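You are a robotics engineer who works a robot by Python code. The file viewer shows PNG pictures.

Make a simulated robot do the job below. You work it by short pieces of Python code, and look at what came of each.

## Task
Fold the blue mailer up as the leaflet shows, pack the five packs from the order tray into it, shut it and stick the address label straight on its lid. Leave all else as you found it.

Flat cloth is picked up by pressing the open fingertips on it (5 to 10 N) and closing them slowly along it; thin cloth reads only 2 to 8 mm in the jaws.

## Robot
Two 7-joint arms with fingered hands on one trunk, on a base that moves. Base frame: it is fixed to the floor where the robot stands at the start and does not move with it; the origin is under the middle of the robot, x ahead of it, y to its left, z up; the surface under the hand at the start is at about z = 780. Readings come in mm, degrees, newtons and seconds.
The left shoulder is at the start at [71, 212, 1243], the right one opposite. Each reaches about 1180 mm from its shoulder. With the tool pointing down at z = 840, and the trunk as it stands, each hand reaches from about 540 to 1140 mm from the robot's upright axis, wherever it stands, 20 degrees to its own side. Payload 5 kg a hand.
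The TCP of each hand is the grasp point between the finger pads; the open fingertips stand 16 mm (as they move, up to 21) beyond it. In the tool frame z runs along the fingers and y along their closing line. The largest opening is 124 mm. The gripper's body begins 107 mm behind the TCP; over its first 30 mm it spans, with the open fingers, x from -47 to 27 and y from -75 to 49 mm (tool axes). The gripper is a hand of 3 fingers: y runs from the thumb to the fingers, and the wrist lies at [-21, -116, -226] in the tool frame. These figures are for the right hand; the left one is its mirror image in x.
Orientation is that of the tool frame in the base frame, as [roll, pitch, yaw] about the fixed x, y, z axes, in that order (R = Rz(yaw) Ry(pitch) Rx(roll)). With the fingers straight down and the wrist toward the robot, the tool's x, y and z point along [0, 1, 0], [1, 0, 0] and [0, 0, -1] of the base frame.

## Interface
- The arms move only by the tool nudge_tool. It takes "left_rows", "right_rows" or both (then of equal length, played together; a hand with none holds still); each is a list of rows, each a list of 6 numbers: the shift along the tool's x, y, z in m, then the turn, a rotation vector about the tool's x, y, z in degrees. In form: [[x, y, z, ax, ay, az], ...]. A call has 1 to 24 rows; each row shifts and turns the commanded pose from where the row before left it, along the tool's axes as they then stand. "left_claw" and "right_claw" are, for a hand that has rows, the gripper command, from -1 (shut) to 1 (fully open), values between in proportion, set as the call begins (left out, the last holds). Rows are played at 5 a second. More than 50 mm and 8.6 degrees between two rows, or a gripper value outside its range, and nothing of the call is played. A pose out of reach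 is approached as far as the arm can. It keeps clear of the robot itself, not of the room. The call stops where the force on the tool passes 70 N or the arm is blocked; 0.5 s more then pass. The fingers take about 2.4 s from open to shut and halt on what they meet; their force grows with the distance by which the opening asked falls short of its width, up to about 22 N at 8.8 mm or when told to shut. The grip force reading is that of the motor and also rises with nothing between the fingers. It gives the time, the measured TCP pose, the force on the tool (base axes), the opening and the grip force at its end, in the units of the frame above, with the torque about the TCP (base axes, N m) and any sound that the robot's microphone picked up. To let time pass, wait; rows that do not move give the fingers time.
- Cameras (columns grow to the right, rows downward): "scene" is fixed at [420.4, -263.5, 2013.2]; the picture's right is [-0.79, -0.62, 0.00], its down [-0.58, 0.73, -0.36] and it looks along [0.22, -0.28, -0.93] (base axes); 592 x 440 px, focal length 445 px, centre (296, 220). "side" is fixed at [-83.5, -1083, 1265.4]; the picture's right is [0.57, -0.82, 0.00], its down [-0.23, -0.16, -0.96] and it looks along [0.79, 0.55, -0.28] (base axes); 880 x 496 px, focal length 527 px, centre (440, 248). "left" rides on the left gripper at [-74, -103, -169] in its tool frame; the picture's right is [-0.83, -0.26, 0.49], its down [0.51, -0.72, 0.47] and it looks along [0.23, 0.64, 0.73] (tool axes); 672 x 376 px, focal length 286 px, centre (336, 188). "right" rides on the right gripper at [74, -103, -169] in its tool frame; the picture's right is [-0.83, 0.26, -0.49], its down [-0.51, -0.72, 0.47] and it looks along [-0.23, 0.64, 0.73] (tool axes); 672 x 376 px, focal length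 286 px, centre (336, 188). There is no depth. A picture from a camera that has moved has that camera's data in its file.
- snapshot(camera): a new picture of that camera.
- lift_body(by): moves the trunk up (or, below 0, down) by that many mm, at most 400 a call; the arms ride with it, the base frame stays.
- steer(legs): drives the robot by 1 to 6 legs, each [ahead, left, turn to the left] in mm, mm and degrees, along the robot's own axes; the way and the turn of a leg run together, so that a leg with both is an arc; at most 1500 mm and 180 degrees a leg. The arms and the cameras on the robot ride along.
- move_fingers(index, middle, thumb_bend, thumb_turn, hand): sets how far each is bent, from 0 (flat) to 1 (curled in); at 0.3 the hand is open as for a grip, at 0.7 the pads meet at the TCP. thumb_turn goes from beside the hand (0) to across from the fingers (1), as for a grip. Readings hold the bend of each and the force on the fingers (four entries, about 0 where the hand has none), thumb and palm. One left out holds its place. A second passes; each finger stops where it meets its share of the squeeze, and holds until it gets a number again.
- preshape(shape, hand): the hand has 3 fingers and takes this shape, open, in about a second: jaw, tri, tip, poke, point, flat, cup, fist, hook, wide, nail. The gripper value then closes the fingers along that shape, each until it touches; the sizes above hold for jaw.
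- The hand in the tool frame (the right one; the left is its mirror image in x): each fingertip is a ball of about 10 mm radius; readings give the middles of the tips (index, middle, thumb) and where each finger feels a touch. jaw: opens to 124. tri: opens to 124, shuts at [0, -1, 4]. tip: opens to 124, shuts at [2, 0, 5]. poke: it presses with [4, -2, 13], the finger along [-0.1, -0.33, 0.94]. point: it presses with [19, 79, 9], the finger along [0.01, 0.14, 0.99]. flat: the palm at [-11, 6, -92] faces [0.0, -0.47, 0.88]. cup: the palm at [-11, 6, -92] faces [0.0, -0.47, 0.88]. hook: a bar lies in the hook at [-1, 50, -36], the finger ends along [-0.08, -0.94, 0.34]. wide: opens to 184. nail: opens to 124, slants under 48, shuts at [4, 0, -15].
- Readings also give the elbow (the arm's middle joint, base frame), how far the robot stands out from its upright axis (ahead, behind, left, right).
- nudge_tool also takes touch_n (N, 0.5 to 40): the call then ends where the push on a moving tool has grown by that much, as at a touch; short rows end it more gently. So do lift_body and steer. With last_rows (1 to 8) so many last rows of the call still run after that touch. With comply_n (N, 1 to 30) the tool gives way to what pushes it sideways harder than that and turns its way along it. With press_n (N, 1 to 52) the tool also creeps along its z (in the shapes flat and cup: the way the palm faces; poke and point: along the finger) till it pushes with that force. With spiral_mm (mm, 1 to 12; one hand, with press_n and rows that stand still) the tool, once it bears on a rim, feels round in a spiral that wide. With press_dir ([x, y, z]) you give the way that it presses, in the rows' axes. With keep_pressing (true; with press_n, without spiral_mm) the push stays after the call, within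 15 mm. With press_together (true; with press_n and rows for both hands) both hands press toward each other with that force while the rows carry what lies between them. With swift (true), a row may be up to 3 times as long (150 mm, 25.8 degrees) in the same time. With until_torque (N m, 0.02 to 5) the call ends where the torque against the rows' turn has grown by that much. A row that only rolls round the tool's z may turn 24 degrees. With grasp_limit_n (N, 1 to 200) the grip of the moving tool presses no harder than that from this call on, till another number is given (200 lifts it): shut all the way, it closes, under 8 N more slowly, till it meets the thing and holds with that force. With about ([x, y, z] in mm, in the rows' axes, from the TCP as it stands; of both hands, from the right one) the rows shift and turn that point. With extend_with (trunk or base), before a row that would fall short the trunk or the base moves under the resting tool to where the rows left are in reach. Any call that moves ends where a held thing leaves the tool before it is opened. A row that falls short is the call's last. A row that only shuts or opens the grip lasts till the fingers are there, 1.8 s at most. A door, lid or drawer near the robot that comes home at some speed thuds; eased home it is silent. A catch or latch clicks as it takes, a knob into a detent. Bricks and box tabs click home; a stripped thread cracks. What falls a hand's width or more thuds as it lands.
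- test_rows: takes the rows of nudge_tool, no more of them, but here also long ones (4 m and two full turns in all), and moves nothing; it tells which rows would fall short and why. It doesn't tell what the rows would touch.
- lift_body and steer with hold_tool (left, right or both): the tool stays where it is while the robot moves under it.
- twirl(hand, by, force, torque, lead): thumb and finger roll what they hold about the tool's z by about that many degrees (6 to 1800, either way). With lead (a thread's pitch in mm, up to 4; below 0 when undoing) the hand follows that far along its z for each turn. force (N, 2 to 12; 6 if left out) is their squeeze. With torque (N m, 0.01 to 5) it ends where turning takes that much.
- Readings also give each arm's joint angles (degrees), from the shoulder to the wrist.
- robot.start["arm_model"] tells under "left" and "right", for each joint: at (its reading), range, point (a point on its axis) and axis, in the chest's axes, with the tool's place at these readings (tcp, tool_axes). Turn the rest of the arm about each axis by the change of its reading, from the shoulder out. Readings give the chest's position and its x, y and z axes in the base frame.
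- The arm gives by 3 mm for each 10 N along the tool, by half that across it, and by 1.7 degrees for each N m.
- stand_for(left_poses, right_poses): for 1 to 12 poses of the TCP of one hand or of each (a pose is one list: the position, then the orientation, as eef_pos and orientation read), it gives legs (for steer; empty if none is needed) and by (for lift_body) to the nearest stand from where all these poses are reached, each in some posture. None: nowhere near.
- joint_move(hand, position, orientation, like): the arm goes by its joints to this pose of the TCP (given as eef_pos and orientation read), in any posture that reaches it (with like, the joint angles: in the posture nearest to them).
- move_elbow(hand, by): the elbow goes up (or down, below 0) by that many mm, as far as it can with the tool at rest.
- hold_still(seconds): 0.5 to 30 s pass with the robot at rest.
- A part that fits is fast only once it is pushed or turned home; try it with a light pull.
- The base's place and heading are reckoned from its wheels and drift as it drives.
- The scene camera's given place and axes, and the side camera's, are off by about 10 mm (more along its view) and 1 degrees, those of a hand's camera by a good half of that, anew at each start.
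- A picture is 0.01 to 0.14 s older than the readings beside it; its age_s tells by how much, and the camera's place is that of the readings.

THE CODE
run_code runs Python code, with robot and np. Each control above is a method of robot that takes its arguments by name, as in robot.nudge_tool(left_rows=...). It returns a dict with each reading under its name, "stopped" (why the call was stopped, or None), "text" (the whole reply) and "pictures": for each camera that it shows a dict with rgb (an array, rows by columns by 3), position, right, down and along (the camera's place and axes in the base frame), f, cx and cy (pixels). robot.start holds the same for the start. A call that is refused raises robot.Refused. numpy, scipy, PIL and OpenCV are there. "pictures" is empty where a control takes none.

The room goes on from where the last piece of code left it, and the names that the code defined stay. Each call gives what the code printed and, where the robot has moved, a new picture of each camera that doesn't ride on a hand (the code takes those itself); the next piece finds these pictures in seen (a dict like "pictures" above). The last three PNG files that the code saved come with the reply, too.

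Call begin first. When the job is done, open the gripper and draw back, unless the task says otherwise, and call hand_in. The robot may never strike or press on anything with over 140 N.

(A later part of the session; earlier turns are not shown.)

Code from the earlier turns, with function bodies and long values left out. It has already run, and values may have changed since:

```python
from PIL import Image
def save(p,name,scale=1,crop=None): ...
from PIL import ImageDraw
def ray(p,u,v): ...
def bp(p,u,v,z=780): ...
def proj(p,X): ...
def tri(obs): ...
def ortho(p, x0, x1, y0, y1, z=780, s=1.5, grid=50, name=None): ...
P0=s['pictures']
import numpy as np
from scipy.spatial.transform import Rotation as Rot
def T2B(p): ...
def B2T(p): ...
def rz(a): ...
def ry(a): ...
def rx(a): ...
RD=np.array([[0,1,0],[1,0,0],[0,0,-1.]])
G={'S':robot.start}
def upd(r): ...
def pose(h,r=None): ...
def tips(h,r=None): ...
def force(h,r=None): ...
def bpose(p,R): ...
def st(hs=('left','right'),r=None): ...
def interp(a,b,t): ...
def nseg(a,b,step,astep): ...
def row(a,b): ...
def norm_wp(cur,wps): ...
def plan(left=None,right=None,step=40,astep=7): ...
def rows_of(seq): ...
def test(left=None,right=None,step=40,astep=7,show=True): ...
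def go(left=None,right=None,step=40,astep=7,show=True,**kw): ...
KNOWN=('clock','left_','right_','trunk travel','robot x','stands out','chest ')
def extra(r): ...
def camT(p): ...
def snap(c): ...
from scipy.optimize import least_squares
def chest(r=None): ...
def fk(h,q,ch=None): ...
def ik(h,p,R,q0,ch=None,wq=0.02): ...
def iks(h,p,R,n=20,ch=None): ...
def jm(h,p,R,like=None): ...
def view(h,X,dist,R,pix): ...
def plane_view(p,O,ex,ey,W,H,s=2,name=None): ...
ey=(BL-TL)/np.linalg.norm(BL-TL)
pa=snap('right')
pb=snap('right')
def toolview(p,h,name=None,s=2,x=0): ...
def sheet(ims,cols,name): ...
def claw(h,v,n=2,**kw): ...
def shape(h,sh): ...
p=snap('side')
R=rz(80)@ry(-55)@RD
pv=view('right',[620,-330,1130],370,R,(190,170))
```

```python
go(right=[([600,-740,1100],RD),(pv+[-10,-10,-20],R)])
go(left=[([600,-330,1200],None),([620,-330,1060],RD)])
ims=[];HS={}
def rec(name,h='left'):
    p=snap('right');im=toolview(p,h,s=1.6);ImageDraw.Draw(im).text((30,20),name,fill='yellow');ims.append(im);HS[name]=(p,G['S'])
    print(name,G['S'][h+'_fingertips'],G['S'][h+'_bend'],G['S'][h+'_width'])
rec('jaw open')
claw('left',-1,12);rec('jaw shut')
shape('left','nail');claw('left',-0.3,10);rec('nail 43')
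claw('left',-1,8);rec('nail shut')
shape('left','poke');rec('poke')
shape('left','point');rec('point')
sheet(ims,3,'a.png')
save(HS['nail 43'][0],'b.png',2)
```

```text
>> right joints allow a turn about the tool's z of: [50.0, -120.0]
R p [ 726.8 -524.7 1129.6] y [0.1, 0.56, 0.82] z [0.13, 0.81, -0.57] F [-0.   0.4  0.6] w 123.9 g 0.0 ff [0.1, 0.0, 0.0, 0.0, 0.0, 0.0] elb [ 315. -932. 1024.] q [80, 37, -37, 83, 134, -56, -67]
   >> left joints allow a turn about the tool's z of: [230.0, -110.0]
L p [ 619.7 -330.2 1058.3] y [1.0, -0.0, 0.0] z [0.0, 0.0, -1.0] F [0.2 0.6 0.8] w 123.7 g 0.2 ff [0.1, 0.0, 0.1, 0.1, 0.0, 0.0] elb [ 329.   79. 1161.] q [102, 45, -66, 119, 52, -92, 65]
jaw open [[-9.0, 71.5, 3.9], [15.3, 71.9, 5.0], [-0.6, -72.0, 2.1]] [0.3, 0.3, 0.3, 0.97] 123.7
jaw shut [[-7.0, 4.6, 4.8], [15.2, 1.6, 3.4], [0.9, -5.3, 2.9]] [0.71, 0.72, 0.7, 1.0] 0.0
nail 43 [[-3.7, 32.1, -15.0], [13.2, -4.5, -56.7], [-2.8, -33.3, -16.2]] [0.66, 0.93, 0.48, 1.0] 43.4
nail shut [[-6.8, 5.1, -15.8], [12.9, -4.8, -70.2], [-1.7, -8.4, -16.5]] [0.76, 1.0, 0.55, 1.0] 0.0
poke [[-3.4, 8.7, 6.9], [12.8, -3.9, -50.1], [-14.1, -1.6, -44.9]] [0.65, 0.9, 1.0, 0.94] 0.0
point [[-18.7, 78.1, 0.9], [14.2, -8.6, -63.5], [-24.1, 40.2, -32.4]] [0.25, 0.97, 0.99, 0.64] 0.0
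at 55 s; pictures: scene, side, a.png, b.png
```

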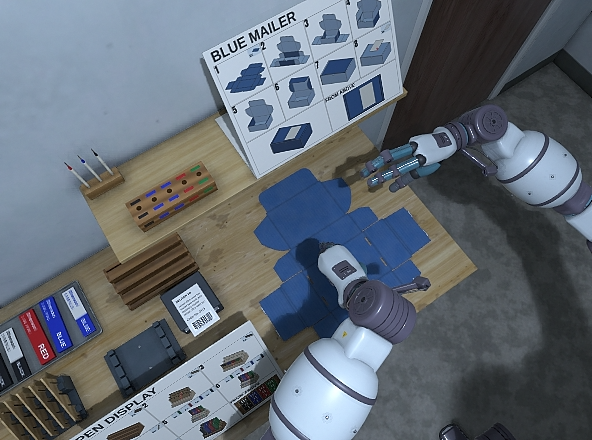

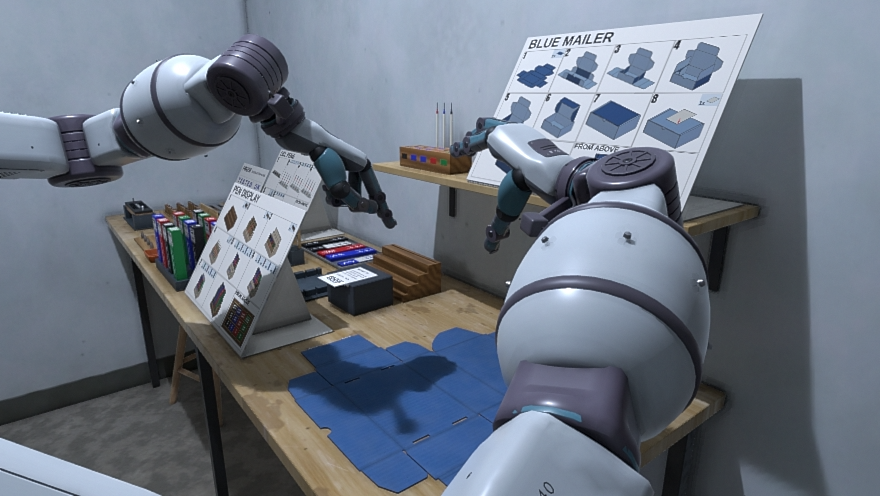

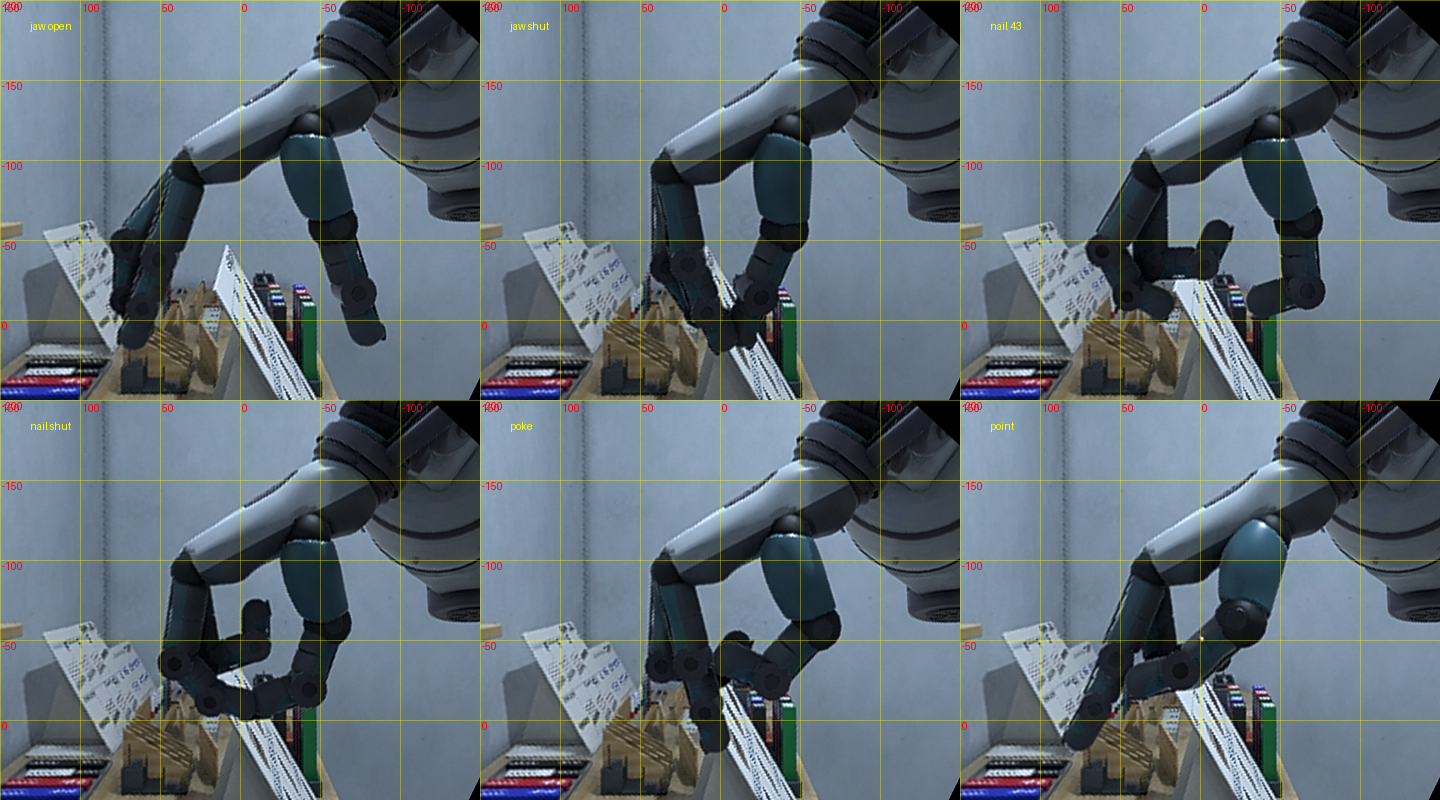

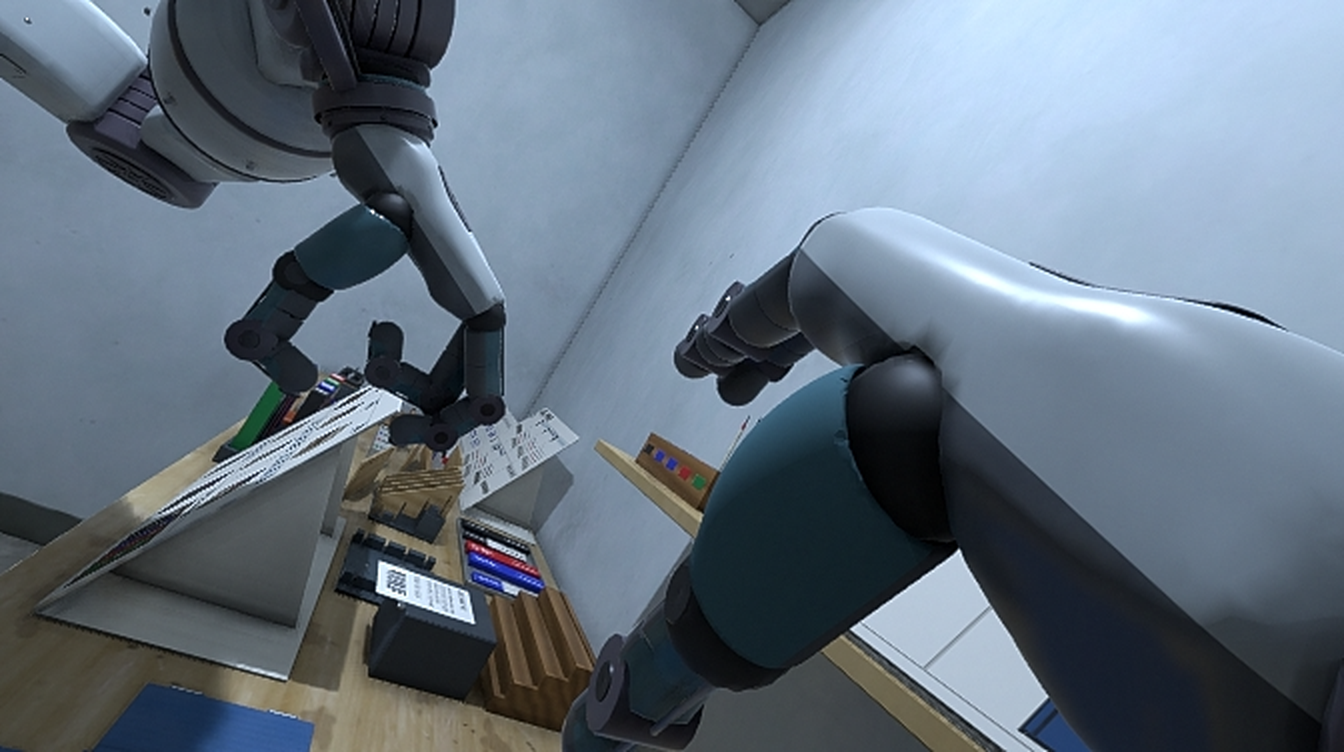

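```python
def at(h,i,X,R):
    return (np.array(X,float)-R@np.array(G['S'][h+'_fingertips'][i]),R)
def rel(h,d,R=None):
    p,R0=pose(h);return (p+np.array(d,float),R0 if R is None else R)
shape('left','poke')
Rr=rz(30)@ry(-10)@RD
go(right=[([680,-640,1050],Rr)])
shape('right','poke')
Rl=rz(-20)@ry(-10)@RD
go(left=[at('left',0,[660,-370,900],Rl)],right=[at('right',0,[700,-705,900],Rr)])
go(left=[at('left',0,[660,-370,812],Rl)],right=[at('right',0,[700,-705,812],Rr)],show=False)
for h in ('left','right'):
    go(**{h:[rel(h,[0,0,-30])]},step=1.5,touch_n=2)
    r=upd(robot.hold_still(seconds=0.5));print(h,tips(h)[0],force(h))
```

```text
>> right joints allow a turn about the tool's z of: [140.0, -190.0]
R p [ 680.3 -641.9 1048.5] y [0.86, 0.49, 0.17] z [0.15, 0.09, -0.99] F [0.  0.2 0.1] w 123.9 g 0.0 ff [0.0, 0.0, 0.1, 0.1, 0.0, 0.1] elb [  252. -1048.  1180.] q [101, 58, -69, 111, 67, -56, 25]
   >> left joints allow a turn about the tool's z of: [210.0, -120.0]
   >> right joints allow a turn about the tool's z of: [150.0, -180.0]
L p [ 659.  -362.3  903.6] y [0.93, -0.34, 0.17] z [0.16, -0.06, -0.99] F [ 0.1 -0.7 -0.1] w 0.0 g 0.1 ff [0.0, 0.0, 0.1, 0.0, 0.0, 0.1] elb [ 293.   87. 1089.] q [89, 47, -73, 114, 37, -61, 51]
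R p [ 699.9 -711.2  904.5] y [0.85, 0.49, 0.17] z [0.15, 0.09, -0.99] F [-0.1 -0.2 -0.7] w 0.1 g 0.1 ff [0.1, 0.1, 0.0, 0.1, 0.0, 0.1] elb [  221. -1063.  1141.] q [92, 62, -74, 103, 65, -41, 16]
   >> left joints allow a turn about the tool's z of: [210.0, -120.0]
   >> right joints allow a turn about the tool's z of: [160.0, -180.0]
  off target left 3.4 0.1
   >> left joints allow a turn about the tool's z of: [210.0, -130.0]
   >> stopped in row 15 (left hand): the force on the tool changed by as much as was asked; the commanded pose now lies on the row's line, as far along as the tool got
STOPPED: stopped in row 15 (left hand): the force on the tool changed by as much as was asked; the commanded pose now lies on the row's line, as far along as the tool got
L p [ 657.8 -364.1  797.5] y [0.92, -0.34, 0.18] z [0.16, -0.06, -0.98] F [ 0.3 -0.1  0.1] w 0.0 g 0.1 ff [0.5, 0.1, 0.1, 0.0, 0.0, 0.1] elb [ 279.   74. 1037.] q [81, 45, -75, 108, 27, -54, 53]
left [ 656.9 -369.1  793.2] [ 1.4 -0.   0.3]
   >> right joints allow a turn about the tool's z of: [160.0, -180.0]
   >> stopped in row 16 (right hand): the force on the tool changed by as much as was asked; the commanded pose now lies on the row's line, as far along as the tool got
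STOPPED: stopped in row 16 (right hand): the force on the tool changed by as much as was asked; the commanded pose now lies on the row's line, as far along as the tool got
R p [ 700.4 -709.8  793.5] y [0.85, 0.49, 0.18] z [0.16, 0.09, -0.98] F [-0.7 -0.3  0.2] w 0.1 g 0.0 ff [0.4, 0.0, 0.0, 0.1, 0.0, 0.0] elb [  221. -1050.  1095.] q [83, 58, -75, 97, 58, -32, 17]
right [ 699.9 -705.4  790.3] [-0.3 -0.1  1.7]
at 72 s; pictures: scene, side
```

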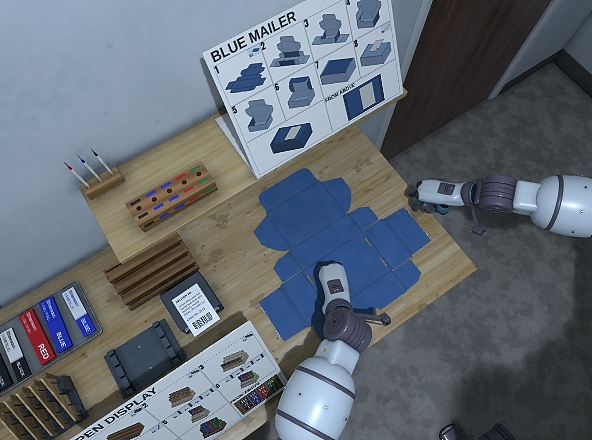

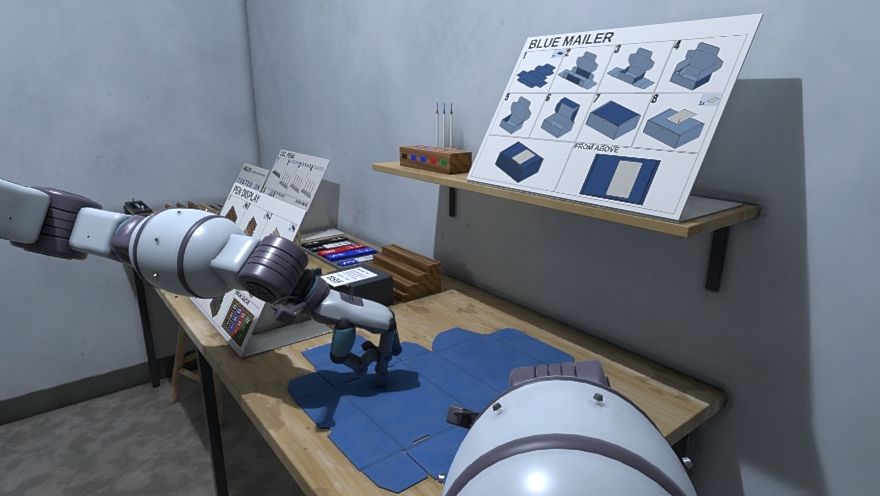

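```python
KNOWN=KNOWN+('left joints allow','right joints allow')
def seg_pts(a,b,n=12): return a+(b-a)*np.linspace(0,1,n)[:,None]
def d_rect(P,O,e1,e2,l1,l2):
    Q=P-O;a=np.clip(Q@e1,0,l1);b=np.clip(Q@e2,0,l2)
    return np.linalg.norm(Q-a[:,None]*e1-b[:,None]*e2,axis=1)
def d_box(P,lo,hi): return np.linalg.norm(np.maximum(0,np.maximum(np.array(lo)-P,P-np.array(hi))),axis=1)
def spheres(h,q,ch=None,hand=True):
    p,R,pts=fk(h,q,ch); sx=1 if h=='right' else -1
    S=[(x,55) for x in seg_pts(pts[1],pts[3],6)]+[(pts[3],70)]
    S+=[(pts[3]+(pts[5]-pts[3])*t,r) for t,r in ((.15,55),(.3,55),(.45,78),(.55,86),(.65,78),(.8,55),(.9,50),(1,65))]
    S+=[(pts[6],45),(p+R@[74*sx,-103,-169],25),(p+R@[-10*sx,-45,-140],35),(p+R@[-5*sx,0,-110],35)]
    return np.array([x for x,_ in S]),np.array([r for _,r in S])
def clear(h,q=None,ch=None):
    q=G['S'][h+'_joint angles'] if q is None else q
    P,r=spheres(h,q,ch)
    e=np.array([157,0,264.]);e/=np.linalg.norm(e)
    out=dict(pen=(d_rect(P,np.array([497,-130,782.]),np.array([0,1.,0]),e,430,318)-r).min(),
      shelf=(d_box(P,[885,-750,1080],[1150,50,1112])-r).min(),
      leaf=(d_rect(P,np.array([893,-735,1110.]),np.array([0,1.,0]),-ey,430,305)-r).min(),
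      table=(d_box(P,[455,-735,745],[1150,1800,780])-r).min())
    return {k:int(v) for k,v in out.items()}
def pre(h,wps,show=True):
    seq=plan(**{h:wps},step=40,astep=10)[h];q=np.array(G['S'][h+'_joint angles']);m={};emax=0
    for p,R in seq[1:]:
        q,e=ik(h,p,R,q);emax=max(emax,e)
        for k,v in clear(h,q).items(): m[k]=min(m.get(k,9999),v)
    if show: print('pre',h,m,'ikerr',round(emax,1),'q',q.round())
    return m,emax
print(clear('left'),clear('right'))
go(left=[rel('left',[0,0,60])],right=[rel('right',[0,0,60])])
r=upd(robot.steer(legs=[[-110,-40,0]]));st()
print(B2T(list(r['robot x, y, heading'][:2])+[0]),r['robot x, y, heading'])
print(clear('left'),clear('right'))
pl=snap('left');pr=snap('right');save(pl,'l.png',2);save(pr,'r.png',2)
```

```text
{'pen': 97, 'shelf': 265, 'leaf': 289, 'table': 91} {'pen': 556, 'shelf': 231, 'leaf': 258, 'table': 87}
L p [ 657.9 -364.3  858.8] y [0.92, -0.34, 0.18] z [0.16, -0.06, -0.98] F [-0.3 -0.2 -0.7] w 0.0 g 0.1 ff [0.1, 0.1, 0.1, 0.0, 0.0, 0.1] elb [ 288.   82. 1065.] q [85, 46, -73, 112, 32, -58, 52]
R p [ 699.7 -711.   852.3] y [0.85, 0.49, 0.18] z [0.16, 0.09, -0.98] F [ 0.9 -1.8 -0.6] w 0.1 g 0.1 ff [0.0, 0.0, 0.0, 0.0, 0.0, 0.0] elb [  215. -1060.  1120.] q [86, 60, -73, 101, 61, -37, 16]
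L p [ 548.8 -407.1  857.6] y [0.93, -0.34, 0.17] z [0.16, -0.06, -0.99] F [-1.1 -0.5 -0.2] w 0.0 g 0.2 ff [0.0, 0.1, 0.1, 0.1, 0.1, 0.0] elb [ 177.   40. 1063.] q [85, 46, -73, 112, 32, -58, 52]
R p [ 591.8 -753.9  852.4] y [0.85, 0.49, 0.18] z [0.15, 0.09, -0.98] F [ 0.4  0.5 -0.3] w 0.1 g 0.1 ff [0.0, 0.0, 0.1, 0.0, 0.1, 0.0] elb [  107. -1102.  1113.] q [86, 60, -73, 101, 61, -37, 16]
[-199.6 -493.8    0. ] [-335.3, -413.9, -17.0]
{'pen': 217, 'shelf': 335, 'leaf': 353, 'table': 150} {'pen': 601, 'shelf': 296, 'leaf': 316, 'table': 149}
at 75 s; pictures: scene, side, l.png, r.png
```

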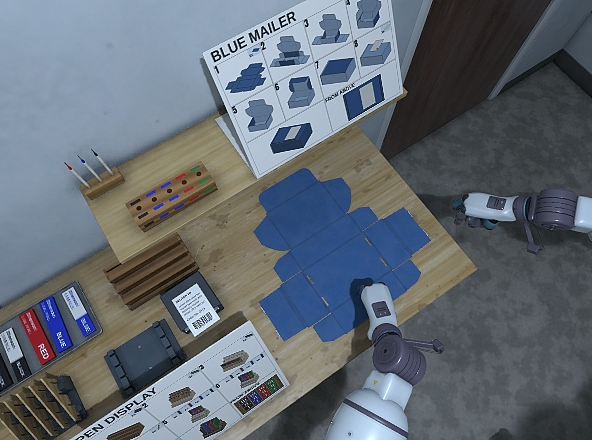

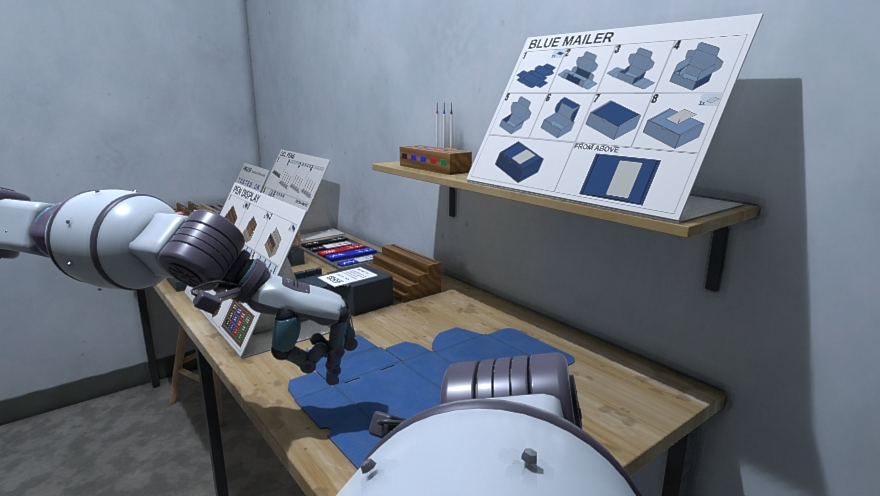

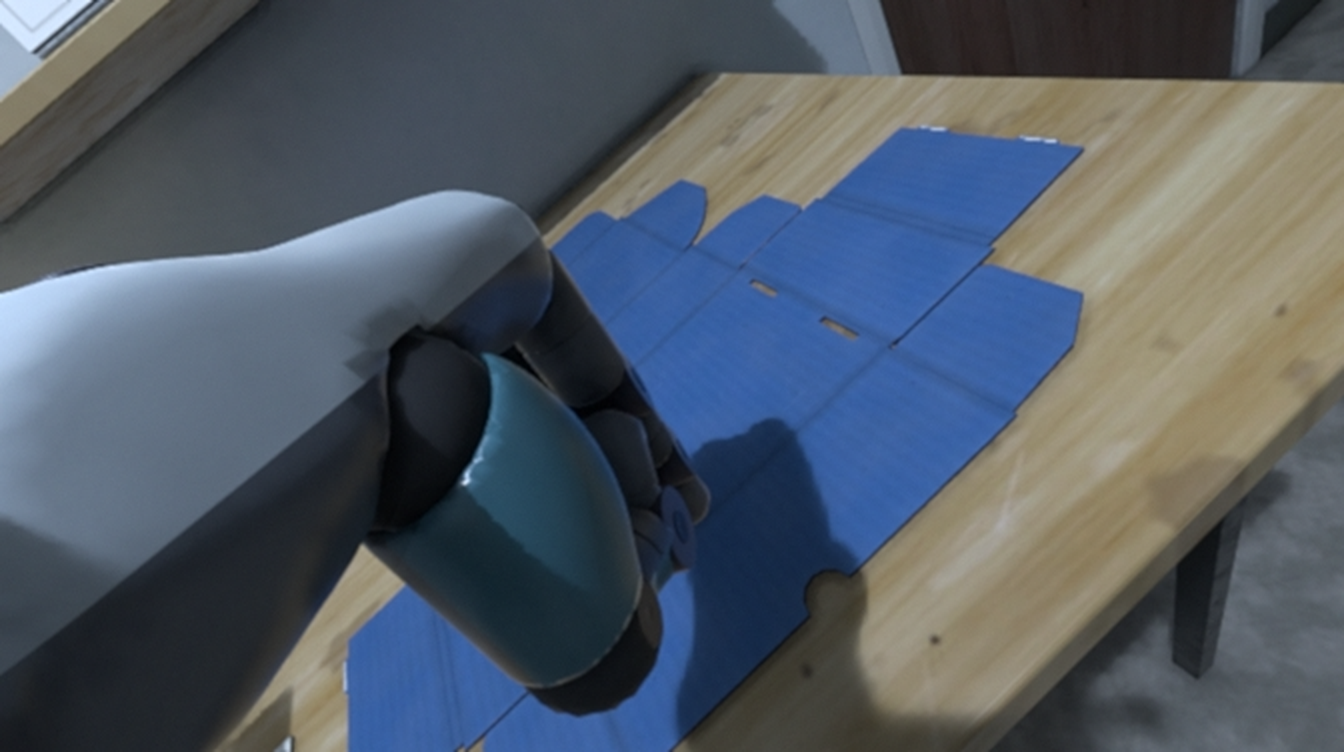

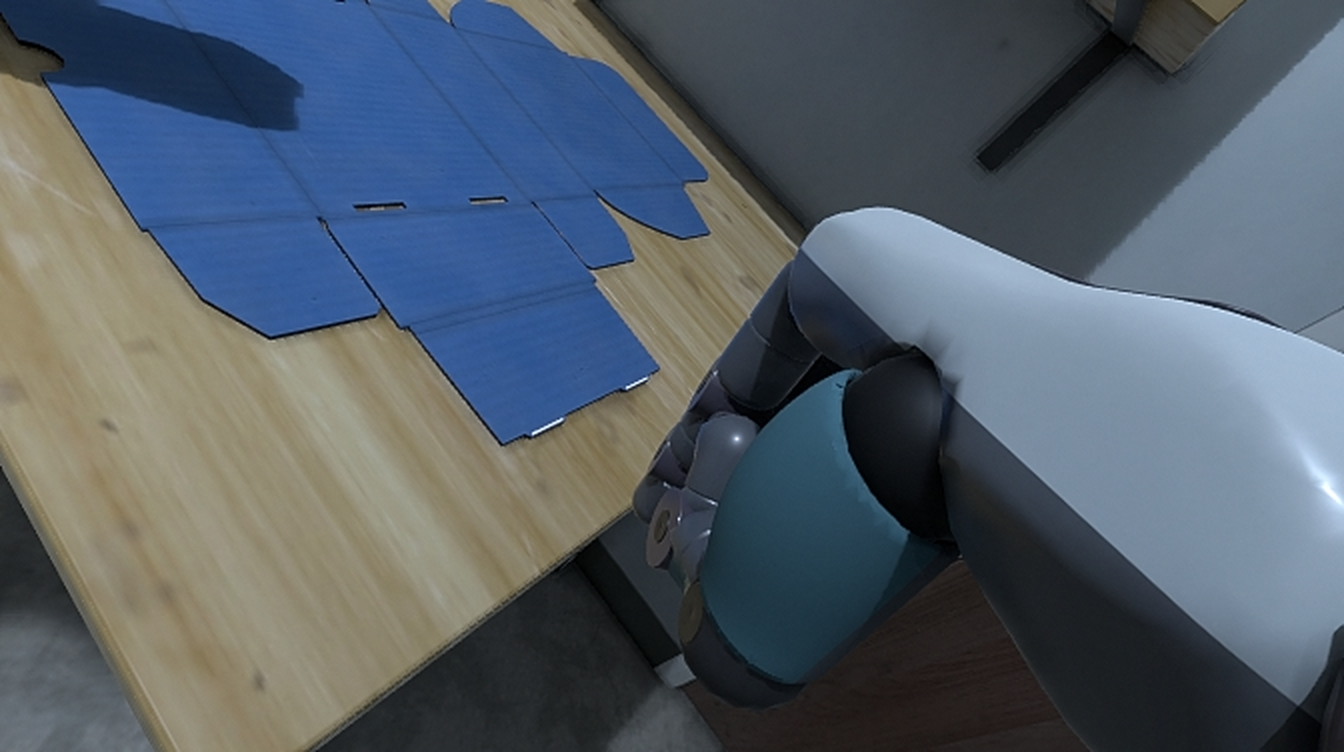

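```python
V=[]
def addv(h):
    V.append((h,snap(h),pose(h)))
addv('left');addv('right')
go(left=[([560,-300,1000],rz(-30)@ry(-10)@RD)],right=[([600,-720,1000],rz(10)@RD)],show=False);addv('left');addv('right')
go(left=[([600,-380,1050],rz(-5)@ry(5)@RD)],right=[([680,-680,950],rz(55)@ry(-10)@RD)],show=False);addv('left');addv('right')
go(left=[([520,-250,1100],rz(-50)@ry(-10)@RD)],right=[([740,-560,1000],rz(75)@ry(0)@RD)],show=False);addv('left');addv('right')
go(left=[([700,-380,1000],rz(-65)@ry(0)@RD)],right=[([560,-720,1050],rz(30)@ry(-10)@RD)],show=False);addv('left');addv('right')
go(left=[([500,-280,1050],rz(-20)@ry(-10)@RD)],right=[([560,-560,950],rz(10)@ry(-10)@RD)]);addv('left');addv('right')
print(clear('left'),clear('right'))
sheet([Image.fromarray(v[1]['rgb']).resize((470,263)) for v in V],3,'a.png')
```

```text
off target left 4.5 0.4
  off target right 3.3 0.2
  off target left 3.9 0.3
L p [ 502.6 -279.2 1047.2] y [0.92, -0.34, 0.17] z [0.16, -0.06, -0.98] F [ 0.   0.6 -0.5] w 0.0 g 0.1 ff [0.0, 0.1, 0.1, 0.0, 0.1, 0.0] elb [  94.  138. 1179.] q [97, 65, -66, 123, 57, -62, 41]
R p [ 560.4 -558.   949.8] y [0.97, 0.17, 0.17] z [0.17, 0.04, -0.99] F [-0.3 -1.1  0.5] w 0.1 g 0.1 ff [0.0, 0.0, 0.0, 0.0, 0.1, 0.0] elb [  220. -1002.  1098.] q [93, 42, -73, 114, 34, -73, 62]
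{'pen': 208, 'shelf': 366, 'leaf': 376, 'table': 342} {'pen': 412, 'shelf': 306, 'leaf': 317, 'table': 243}
at 88 s; pictures: scene, side, a.png
```

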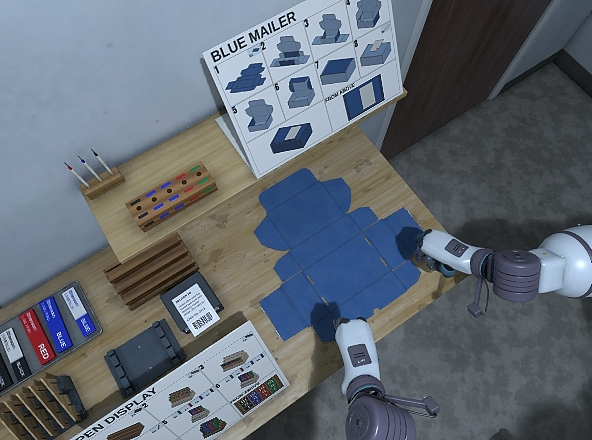

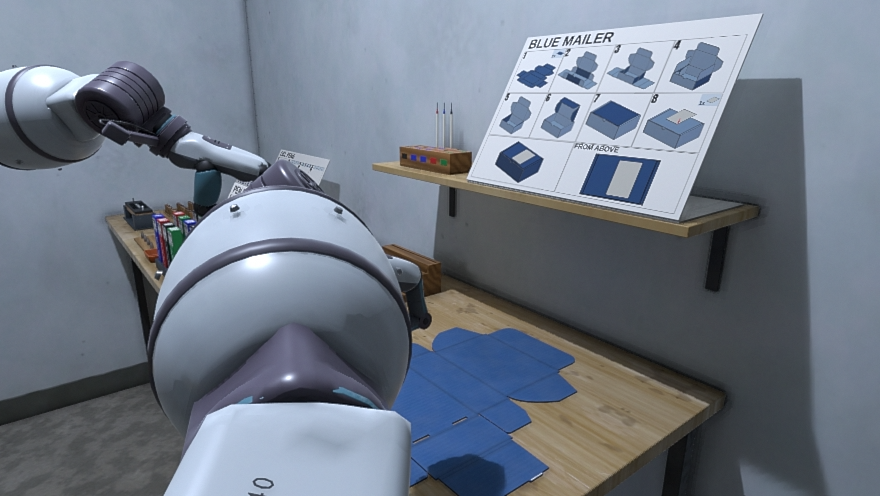

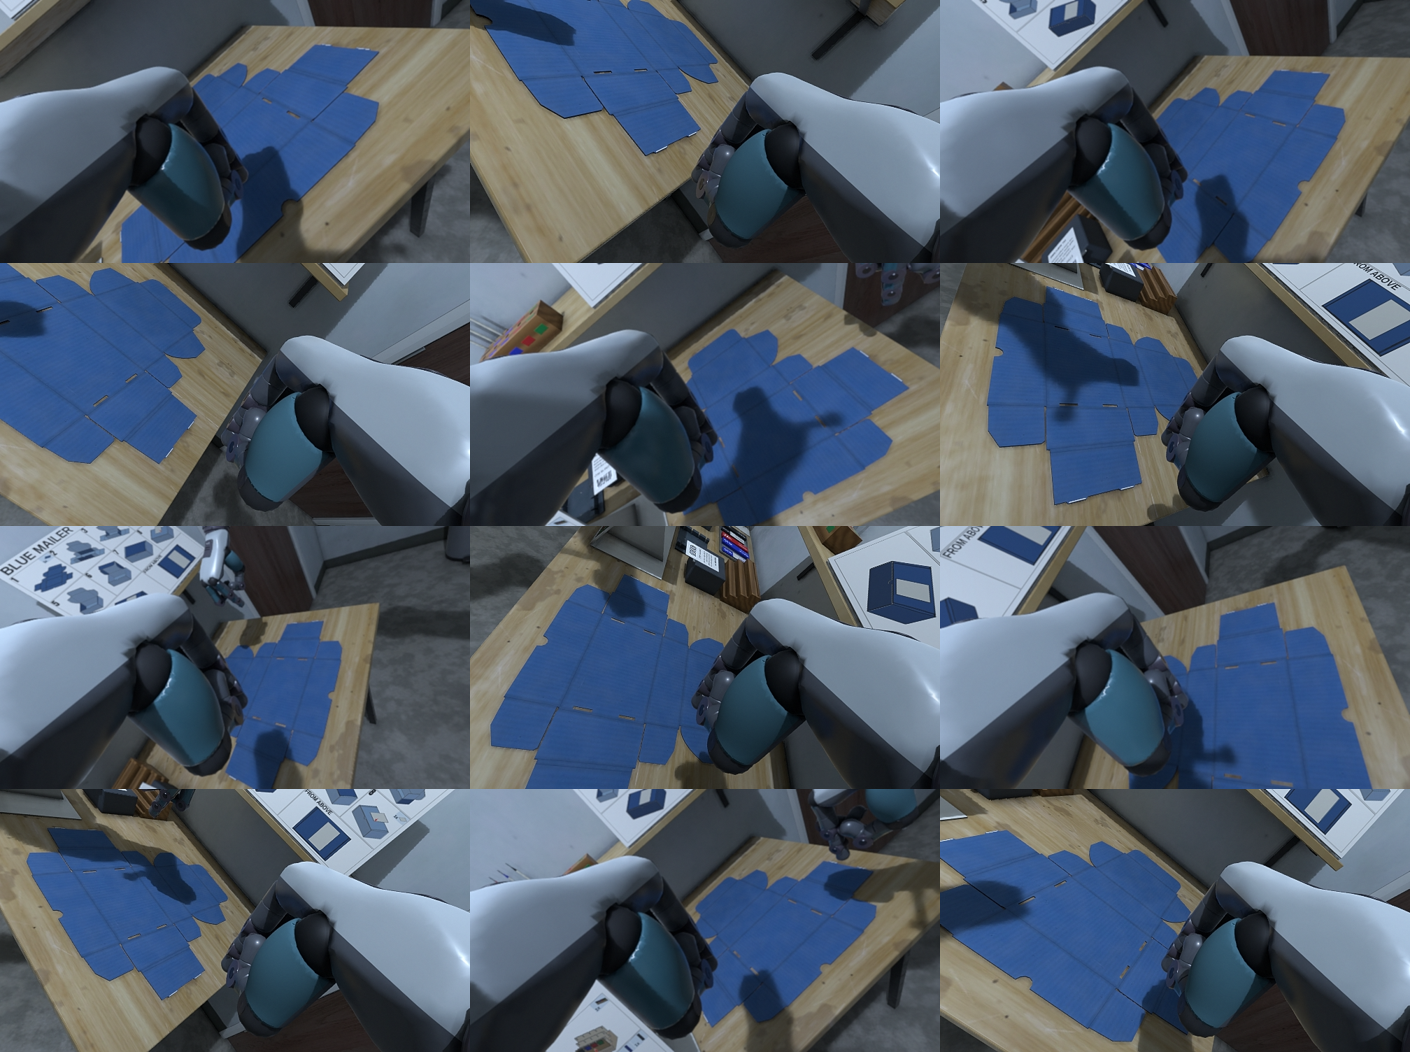

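```python
from scipy.ndimage import map_coordinates
def blue(p):
    if 'bl' not in p:
        f=p['rgb'].astype(np.float32);p['bl']=(f[...,2]-f[...,0])/(f[...,2]+f[...,0]+8)
    return p['bl']
# segments for b>0 : (a0,b0,a1,b1, outward normal)
SEG=[(-140,18,-140,100,(-1,0)),(-80,169.5,-120,169.5,(0,1)),(-136.5,110,-135,138,(-1,0)),(-66,190,-63,250,(-1,0)),(66,190,63,250,(1,0)),
     (-17,254,17,254,(0,1)),(80,169.5,120,169.5,(0,1)),(203,159,242,159,(0,1)),(247.5,155,266.5,102,(.94,.33)),(280,92,318,92,(0,1)),(340,2,340,70,(1,0))]
pts=[];nrm=[];sid=[]
for k,(a0,b0,a1,b1,n) in enumerate(SEG):
    for sg in (1,-1):
        for t in np.linspace(0,1,7):
            pts.append([a0+(a1-a0)*t,sg*(b0+(b1-b0)*t),0]);nrm.append([n[0],sg*n[1],0]);sid.append(k)
pts=np.array(pts);nrm=np.array(nrm);sid=np.array(sid)
def corr(p,c):
    Rc=np.array([p['right'],p['down'],p['along']]).T
    U,_,Vt=np.linalg.svd(Rc);Rc=U@Vt
    q=dict(p);q['position']=p['position']+Rc@c[:3];R2=Rc@Rot.from_rotvec(np.radians(c[3:6])).as_matrix()
    q['right'],q['down'],q['along']=R2.T;return q
views=[(h,p) for h,p,_ in V]+[('scene',camT(seen['scene'])),('side',camT(P0['side']))]
for h,p in views: blue(p)
ci={'left':0,'right':1,'scene':2,'side':3}
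def model(x):
    P=pts+nrm*x[27:][sid][:,None]; R=rz(x[26]); return P@R.T+[x[24],x[25],782.0],nrm@R.T
def find(p,P,N,rng):
    out=[];t=np.arange(-rng,rng+.01,.25)
    for i in range(len(P)):
        uv=proj(p,P[i]+t[:,None]*N[i]);H,W=p['bl'].shape
        if (uv.min()<2) or uv[:,0].max()>W-3 or uv[:,1].max()>H-3 or (P[i]-p['position'])@p['along']<50: continue
        b=map_coordinates(p['bl'],[uv[:,1]-.5,uv[:,0]-.5],order=1)
        if b[:6].min()<.25 or b[-6:].max()>-.05: continue
        th=(b[:6].mean()+b[-6:].mean())/2
        j=np.argmax(b<th);out.append((i,uv[j]))
    return out
x=np.zeros(27+len(SEG));x[24:26]=[660,-421]
for it,rng in enumerate([16,14,9,7,6,6]):
    P,N=model(x);obs=[find(corr(p,x[6*ci[h]:6*ci[h]+6]),P,N,rng+(6 if h in('scene','side') and it<2 else 0)) for h,p in views]
    def res(x):
        P,N=model(x);r=[]
        for (h,p),o in zip(views,obs):
            if not o: continue
            q=corr(p,x[6*ci[h]:6*ci[h]+6]);I=[i for i,_ in o];uv=np.array([u for _,u in o])
            Tn=np.cross(N[I],[0,0,1]);a=proj(q,P[I]);tt=proj(q,P[I]+Tn)-a;tt/=np.linalg.norm(tt,axis=1)[:,None]
            d=uv-a;r.append(d[:,0]*tt[:,1]-d[:,1]*tt[:,0])
        pr_=np.r_[[.4]*3,[3]*3,[.4]*3,[3]*3,[.15]*3,[1.5]*3,[.15]*3,[1.5]*3]
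        return np.r_[np.concatenate(r),x[:24]*pr_,x[27:]*.3]
    sol=least_squares(res,x,loss='soft_l1',f_scale=1);x=sol.x
    print(it,[len(o) for o in obs],np.median(np.abs(sol.fun)).round(2),np.sqrt(np.mean(sol.fun**2)).round(2))
np.set_printoptions(precision=2);print(x[:24].reshape(4,6),x[24:27],x[27:]);np.set_printoptions(precision=1)
CC={h:x[6*i:6*i+6].copy() for h,i in ci.items()}
```

```text
0 [77, 97, 89, 110, 86, 124, 85, 87, 61, 153, 114, 104, 113, 139] 0.3 0.74
1 [83, 97, 93, 112, 104, 122, 89, 87, 60, 154, 121, 108, 126, 138] 0.26 0.46
2 [74, 98, 81, 112, 108, 116, 91, 89, 60, 154, 99, 111, 131, 143] 0.26 0.43
3 [68, 84, 70, 112, 103, 87, 81, 87, 61, 153, 91, 111, 133, 142] 0.23 0.41
4 [57, 73, 60, 103, 84, 76, 71, 81, 60, 138, 82, 111, 125, 134] 0.23 0.41
5 [56, 70, 60, 102, 81, 76, 68, 82, 59, 136, 82, 111, 125, 133] 0.23 0.41
[[-1.73 -2.42  6.86  0.12 -0.12 -0.66]
 [ 5.78 -6.87  4.15 -0.62 -0.07 -0.55]
 [-1.13  0.49  9.12 -0.17 -0.16 -0.64]
 [ 1.64  1.58  9.01 -0.25  0.07 -0.21]] [ 662.37 -428.66   -0.25] [-0.77 -0.07  0.17 -0.22  0.89  0.53 -0.02 -0.21 -0.56 -0.03 -1.21]
at 88 s; pictures: none, as the robot has not moved
```

```python
def snap(c): return corr(camT(robot.snapshot(camera=c)['pictures'][c]),CC[c])
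def mir(poly): return [(a,-b) for a,b in poly]
def mira(poly): return [(-a,b) for a,b in poly]
ear=[(73,105.3),(73,165),(77,169.5),(123,169.5),(135,143),(137,105.3)]
dust=[(142,96.8),(146,114),(160,133),(200,159),(246,159),(268,96.8)]
side=[(-70,107.5),(-70,179.5),(70,179.5),(70,107.5)];rim=[(-66,179.5),(-66,185.5),(66,185.5),(66,179.5)];inner=[(-66,185.5),(-63,254.5),(63,254.5),(66,185.5)]
# name:(parent,hinge point,outward dir,poly)
PAN={'base':(None,None,None,[(-69,-107.5),(-69,107.5),(69,107.5),(69,-107.5)]),
 'front':('base',(-69,0),(-1,0),[(-69,-105.3),(-139.3,-105.3),(-139.3,105.3),(-69,105.3)]),
 'back':('base',(69,0),(1,0),[(69,-105.3),(139.3,-105.3),(139.3,105.3),(69,105.3)]),
 'lid':('back',(139.3,0),(1,0),[(139.3,-96.8),(274,-96.8),(274,96.8),(139.3,96.8)]),
 'tuck':('lid',(274,0),(1,0),[(274,-92),(322,-92),(334,-86),(339,-74),(339,74),(334,86),(322,92),(274,92)])}
for nm,sg in (('L',1),('R',-1)):
    f=(lambda p:p) if sg==1 else mir
    PAN['fe'+nm]=('front',(0,sg*105.3),(0,sg),f(mira(ear)));PAN['be'+nm]=('back',(0,sg*105.3),(0,sg),f(ear))
    PAN['du'+nm]=('lid',(0,sg*96.8),(0,sg),f(dust));PAN['si'+nm]=('base',(0,sg*107.5),(0,sg),f(side))
    PAN['ri'+nm]=('si'+nm,(0,sg*179.5),(0,sg),f(rim));PAN['in'+nm]=('ri'+nm,(0,sg*185.5),(0,sg),f(inner))
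B=dict(u=662.4,v=-428.7,yaw=-.25,z=782.,pitch=0,roll=0)
def frames(B):
    F={}
    for n,(par,hp,o,poly) in PAN.items():
        if par is None: F[n]=(rz(B['yaw'])@ry(B.get('pitch',0))@rx(B.get('roll',0)),np.array([B['u'],B['v'],B['z']]));continue
        R,t=F[par];ax=np.cross([o[0],o[1],0],[0,0,1]);Rh=Rot.from_rotvec(ax*np.radians(B.get(n,0))).as_matrix();h=np.array([hp[0],hp[1],0.])
        F[n]=(R@Rh,R@(h-Rh@h)+t)
    return F
def bpt(n,a,b,c=0,BB=None):
    R,t=frames(BB or B)[n];return R@np.array([a,b,c],float)+t
def overlay(p,BB=None,sc=2,crop=None):
    im=Image.fromarray(p['rgb']);im=im.resize((int(im.width*sc),int(im.height*sc)),Image.BICUBIC);d=ImageDraw.Draw(im,'RGBA')
    if BB!=False:
      for n,(R,t) in frames(BB or B).items():
        P=np.array([R@[a,b,0]+t for a,b in PAN[n][3]])
        for i in range(len(P)):
            Q=seg_pts(P[i],P[(i+1)%len(P)],6);ok=(Q-p['position'])@p['along']>20
            uv=proj(p,Q[ok])*sc
            if len(uv)>1: d.line([tuple(x) for x in uv],fill=(255,255,0,170))
    if crop: im=im.crop([int(c*sc) for c in crop])
    return im
def look(cams=('left','right'),ov=True,sc=2):
    for c in cams:
        p=snap(c);G[c]=p
        overlay(p,None if ov else False,sc if c in('left','right') else sc*1.5,None if c in ('left','right') else ((220,140,500,400) if c=='scene' else (250,200,720,496))).save(c+'.png')
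p=corr(V[5][1],CC['right']);ortho(p,420,1020,-780,-100,z=780,s=2,name='a.png')
overlay(corr(V[7][1],CC['right'])).save('b.png')
```

```text
at 88 s; pictures: a.png, b.png
```

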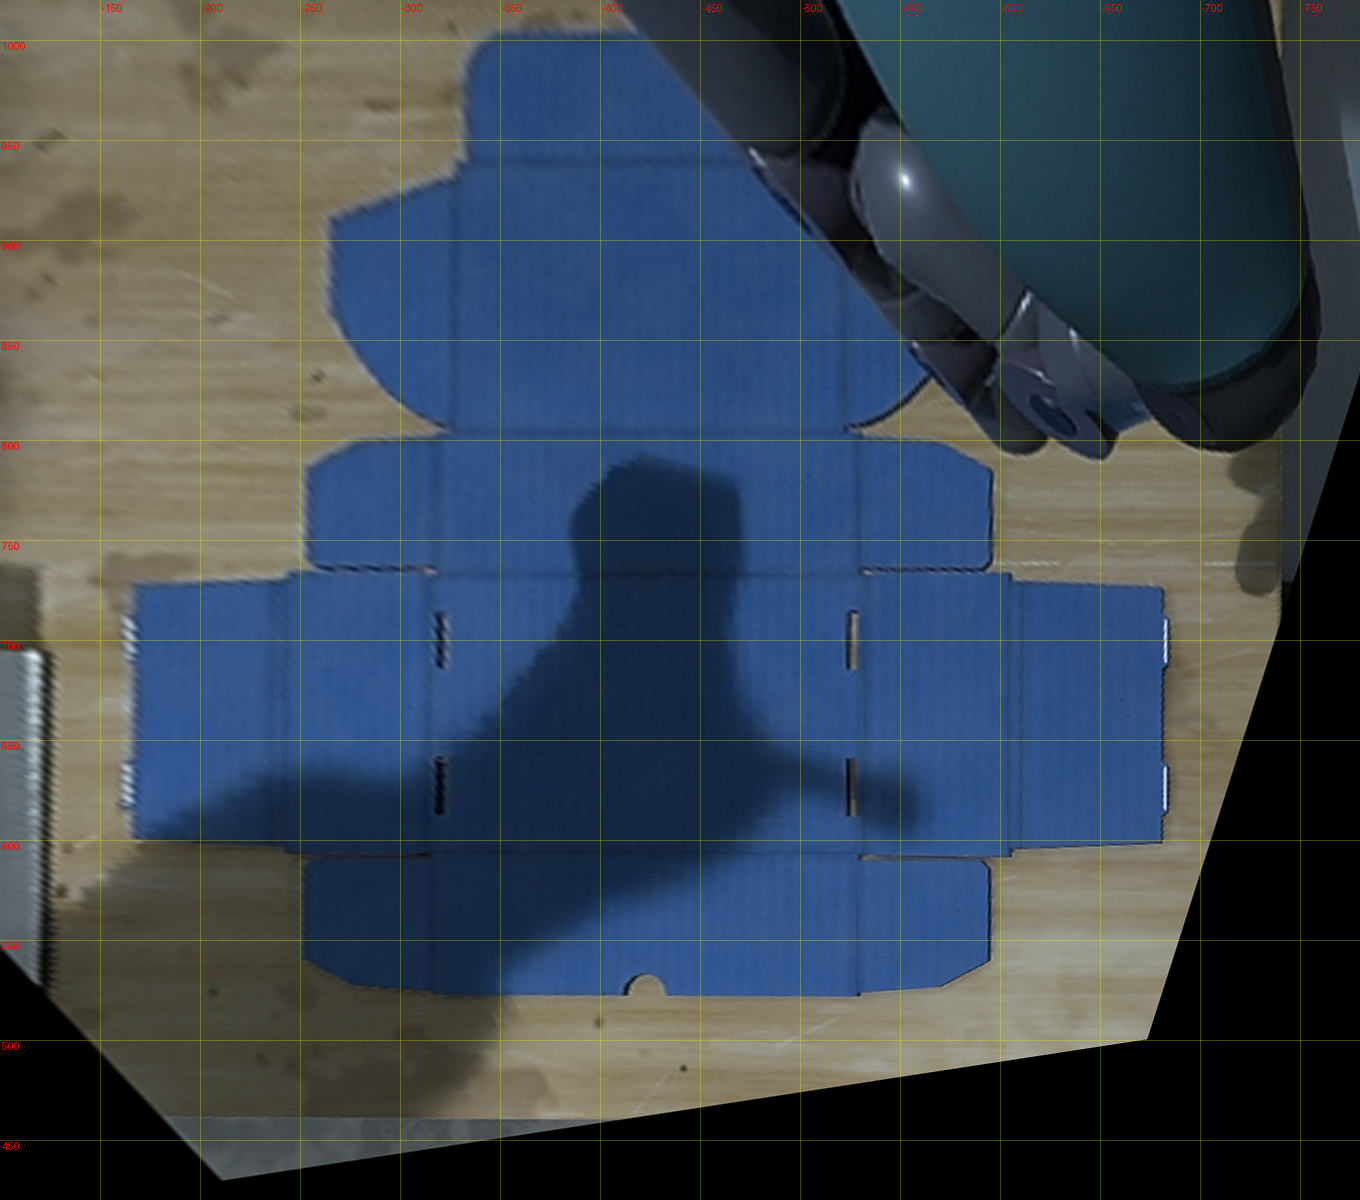

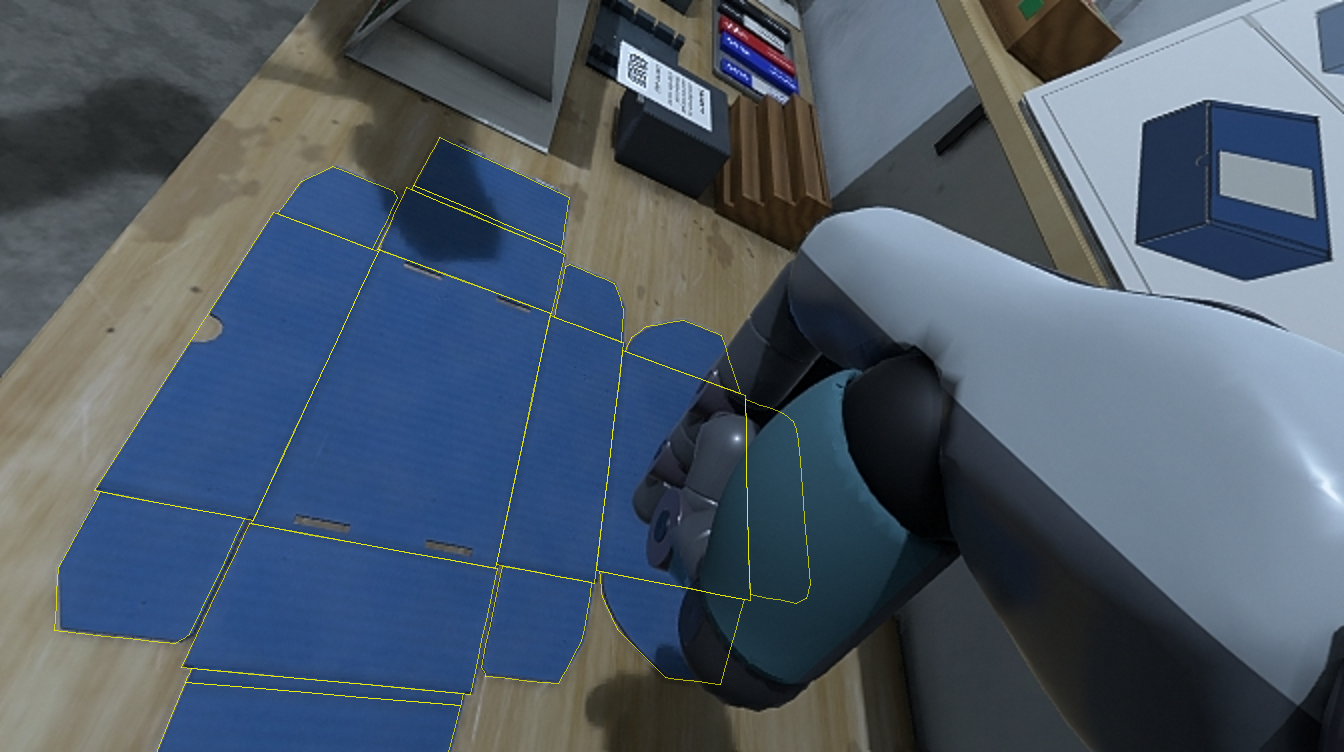

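```python
Rl=rz(-30)@ry(-10)@RD;Rr=rz(30)@ry(-10)@RD
go(left=[at('left',0,[700,-350,870],Rl)],right=[at('right',0,[700,-560,870],Rr)],show=False)
go(left=[at('left',0,[700,-350,800],Rl)],right=[at('right',0,[700,-560,800],Rr)],show=False)
print(clear('left'))
r=upd(robot.nudge_tool(left_rows=[[0]*6]*4,right_rows=[[0]*6]*4,press_n=5,press_dir=[0,-0.17,0.98]));extra(r);st()
print(tips('left')[0],tips('right')[0])
go(left=[rel('left',[-30,-20,0])],right=[rel('right',[-30,-20,0])],step=5,press_n=5,press_dir=[0,-0.17,0.98])
print(tips('left')[0],tips('right')[0])
B.update(u=662.4-30,v=-428.7-20);look()
```

```text
{'pen': 62, 'shelf': 222, 'leaf': 248, 'table': 99}
L p [ 701.2 -343.2  796.1] y [0.85, -0.49, 0.18] z [0.15, -0.09, -0.98] F [-0.6  0.8  2.8] w 0.0 g 0.0 ff [3.5, 0.1, 0.0, 0.0, 0.0, 0.0] elb [ 219.   -4. 1065.] q [88, 39, -75, 80, 58, -37, 15]
R p [ 702.4 -566.1  797.6] y [0.85, 0.49, 0.17] z [0.15, 0.08, -0.99] F [-0.5  0.4  0.8] w 0.1 g 0.0 ff [0.3, 0.2, 0.1, 0.0, 0.1, 0.0] elb [ 247. -942. 1065.] q [90, 34, -78, 80, 52, -38, 24]
[ 699.9 -348.6  792.3] [ 700.9 -560.9  794.1]
  off target right 3.0 0.4
L p [ 671.7 -364.2  796.5] y [0.85, -0.49, 0.18] z [0.16, -0.09, -0.98] F [2.6 1.4 6.1] w 0.0 g 0.0 ff [6.6, 0.1, 0.1, 0.1, 0.1, 0.0] elb [ 207.    5. 1055.] q [86, 41, -74, 86, 52, -38, 21]
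R p [ 671.  -583.7  796.3] y [0.85, 0.49, 0.18] z [0.15, 0.09, -0.98] F [0.7 0.3 4.1] w 0.1 g 0.2 ff [4.4, 0.1, 0.1, 0.0, 0.0, 0.0] elb [ 220. -972. 1063.] q [88, 38, -77, 86, 49, -39, 26]
[ 671.2 -369.1  792.7] [ 668.9 -579.3  792.5]
at 95 s; pictures: scene, side, left.png, right.png
```

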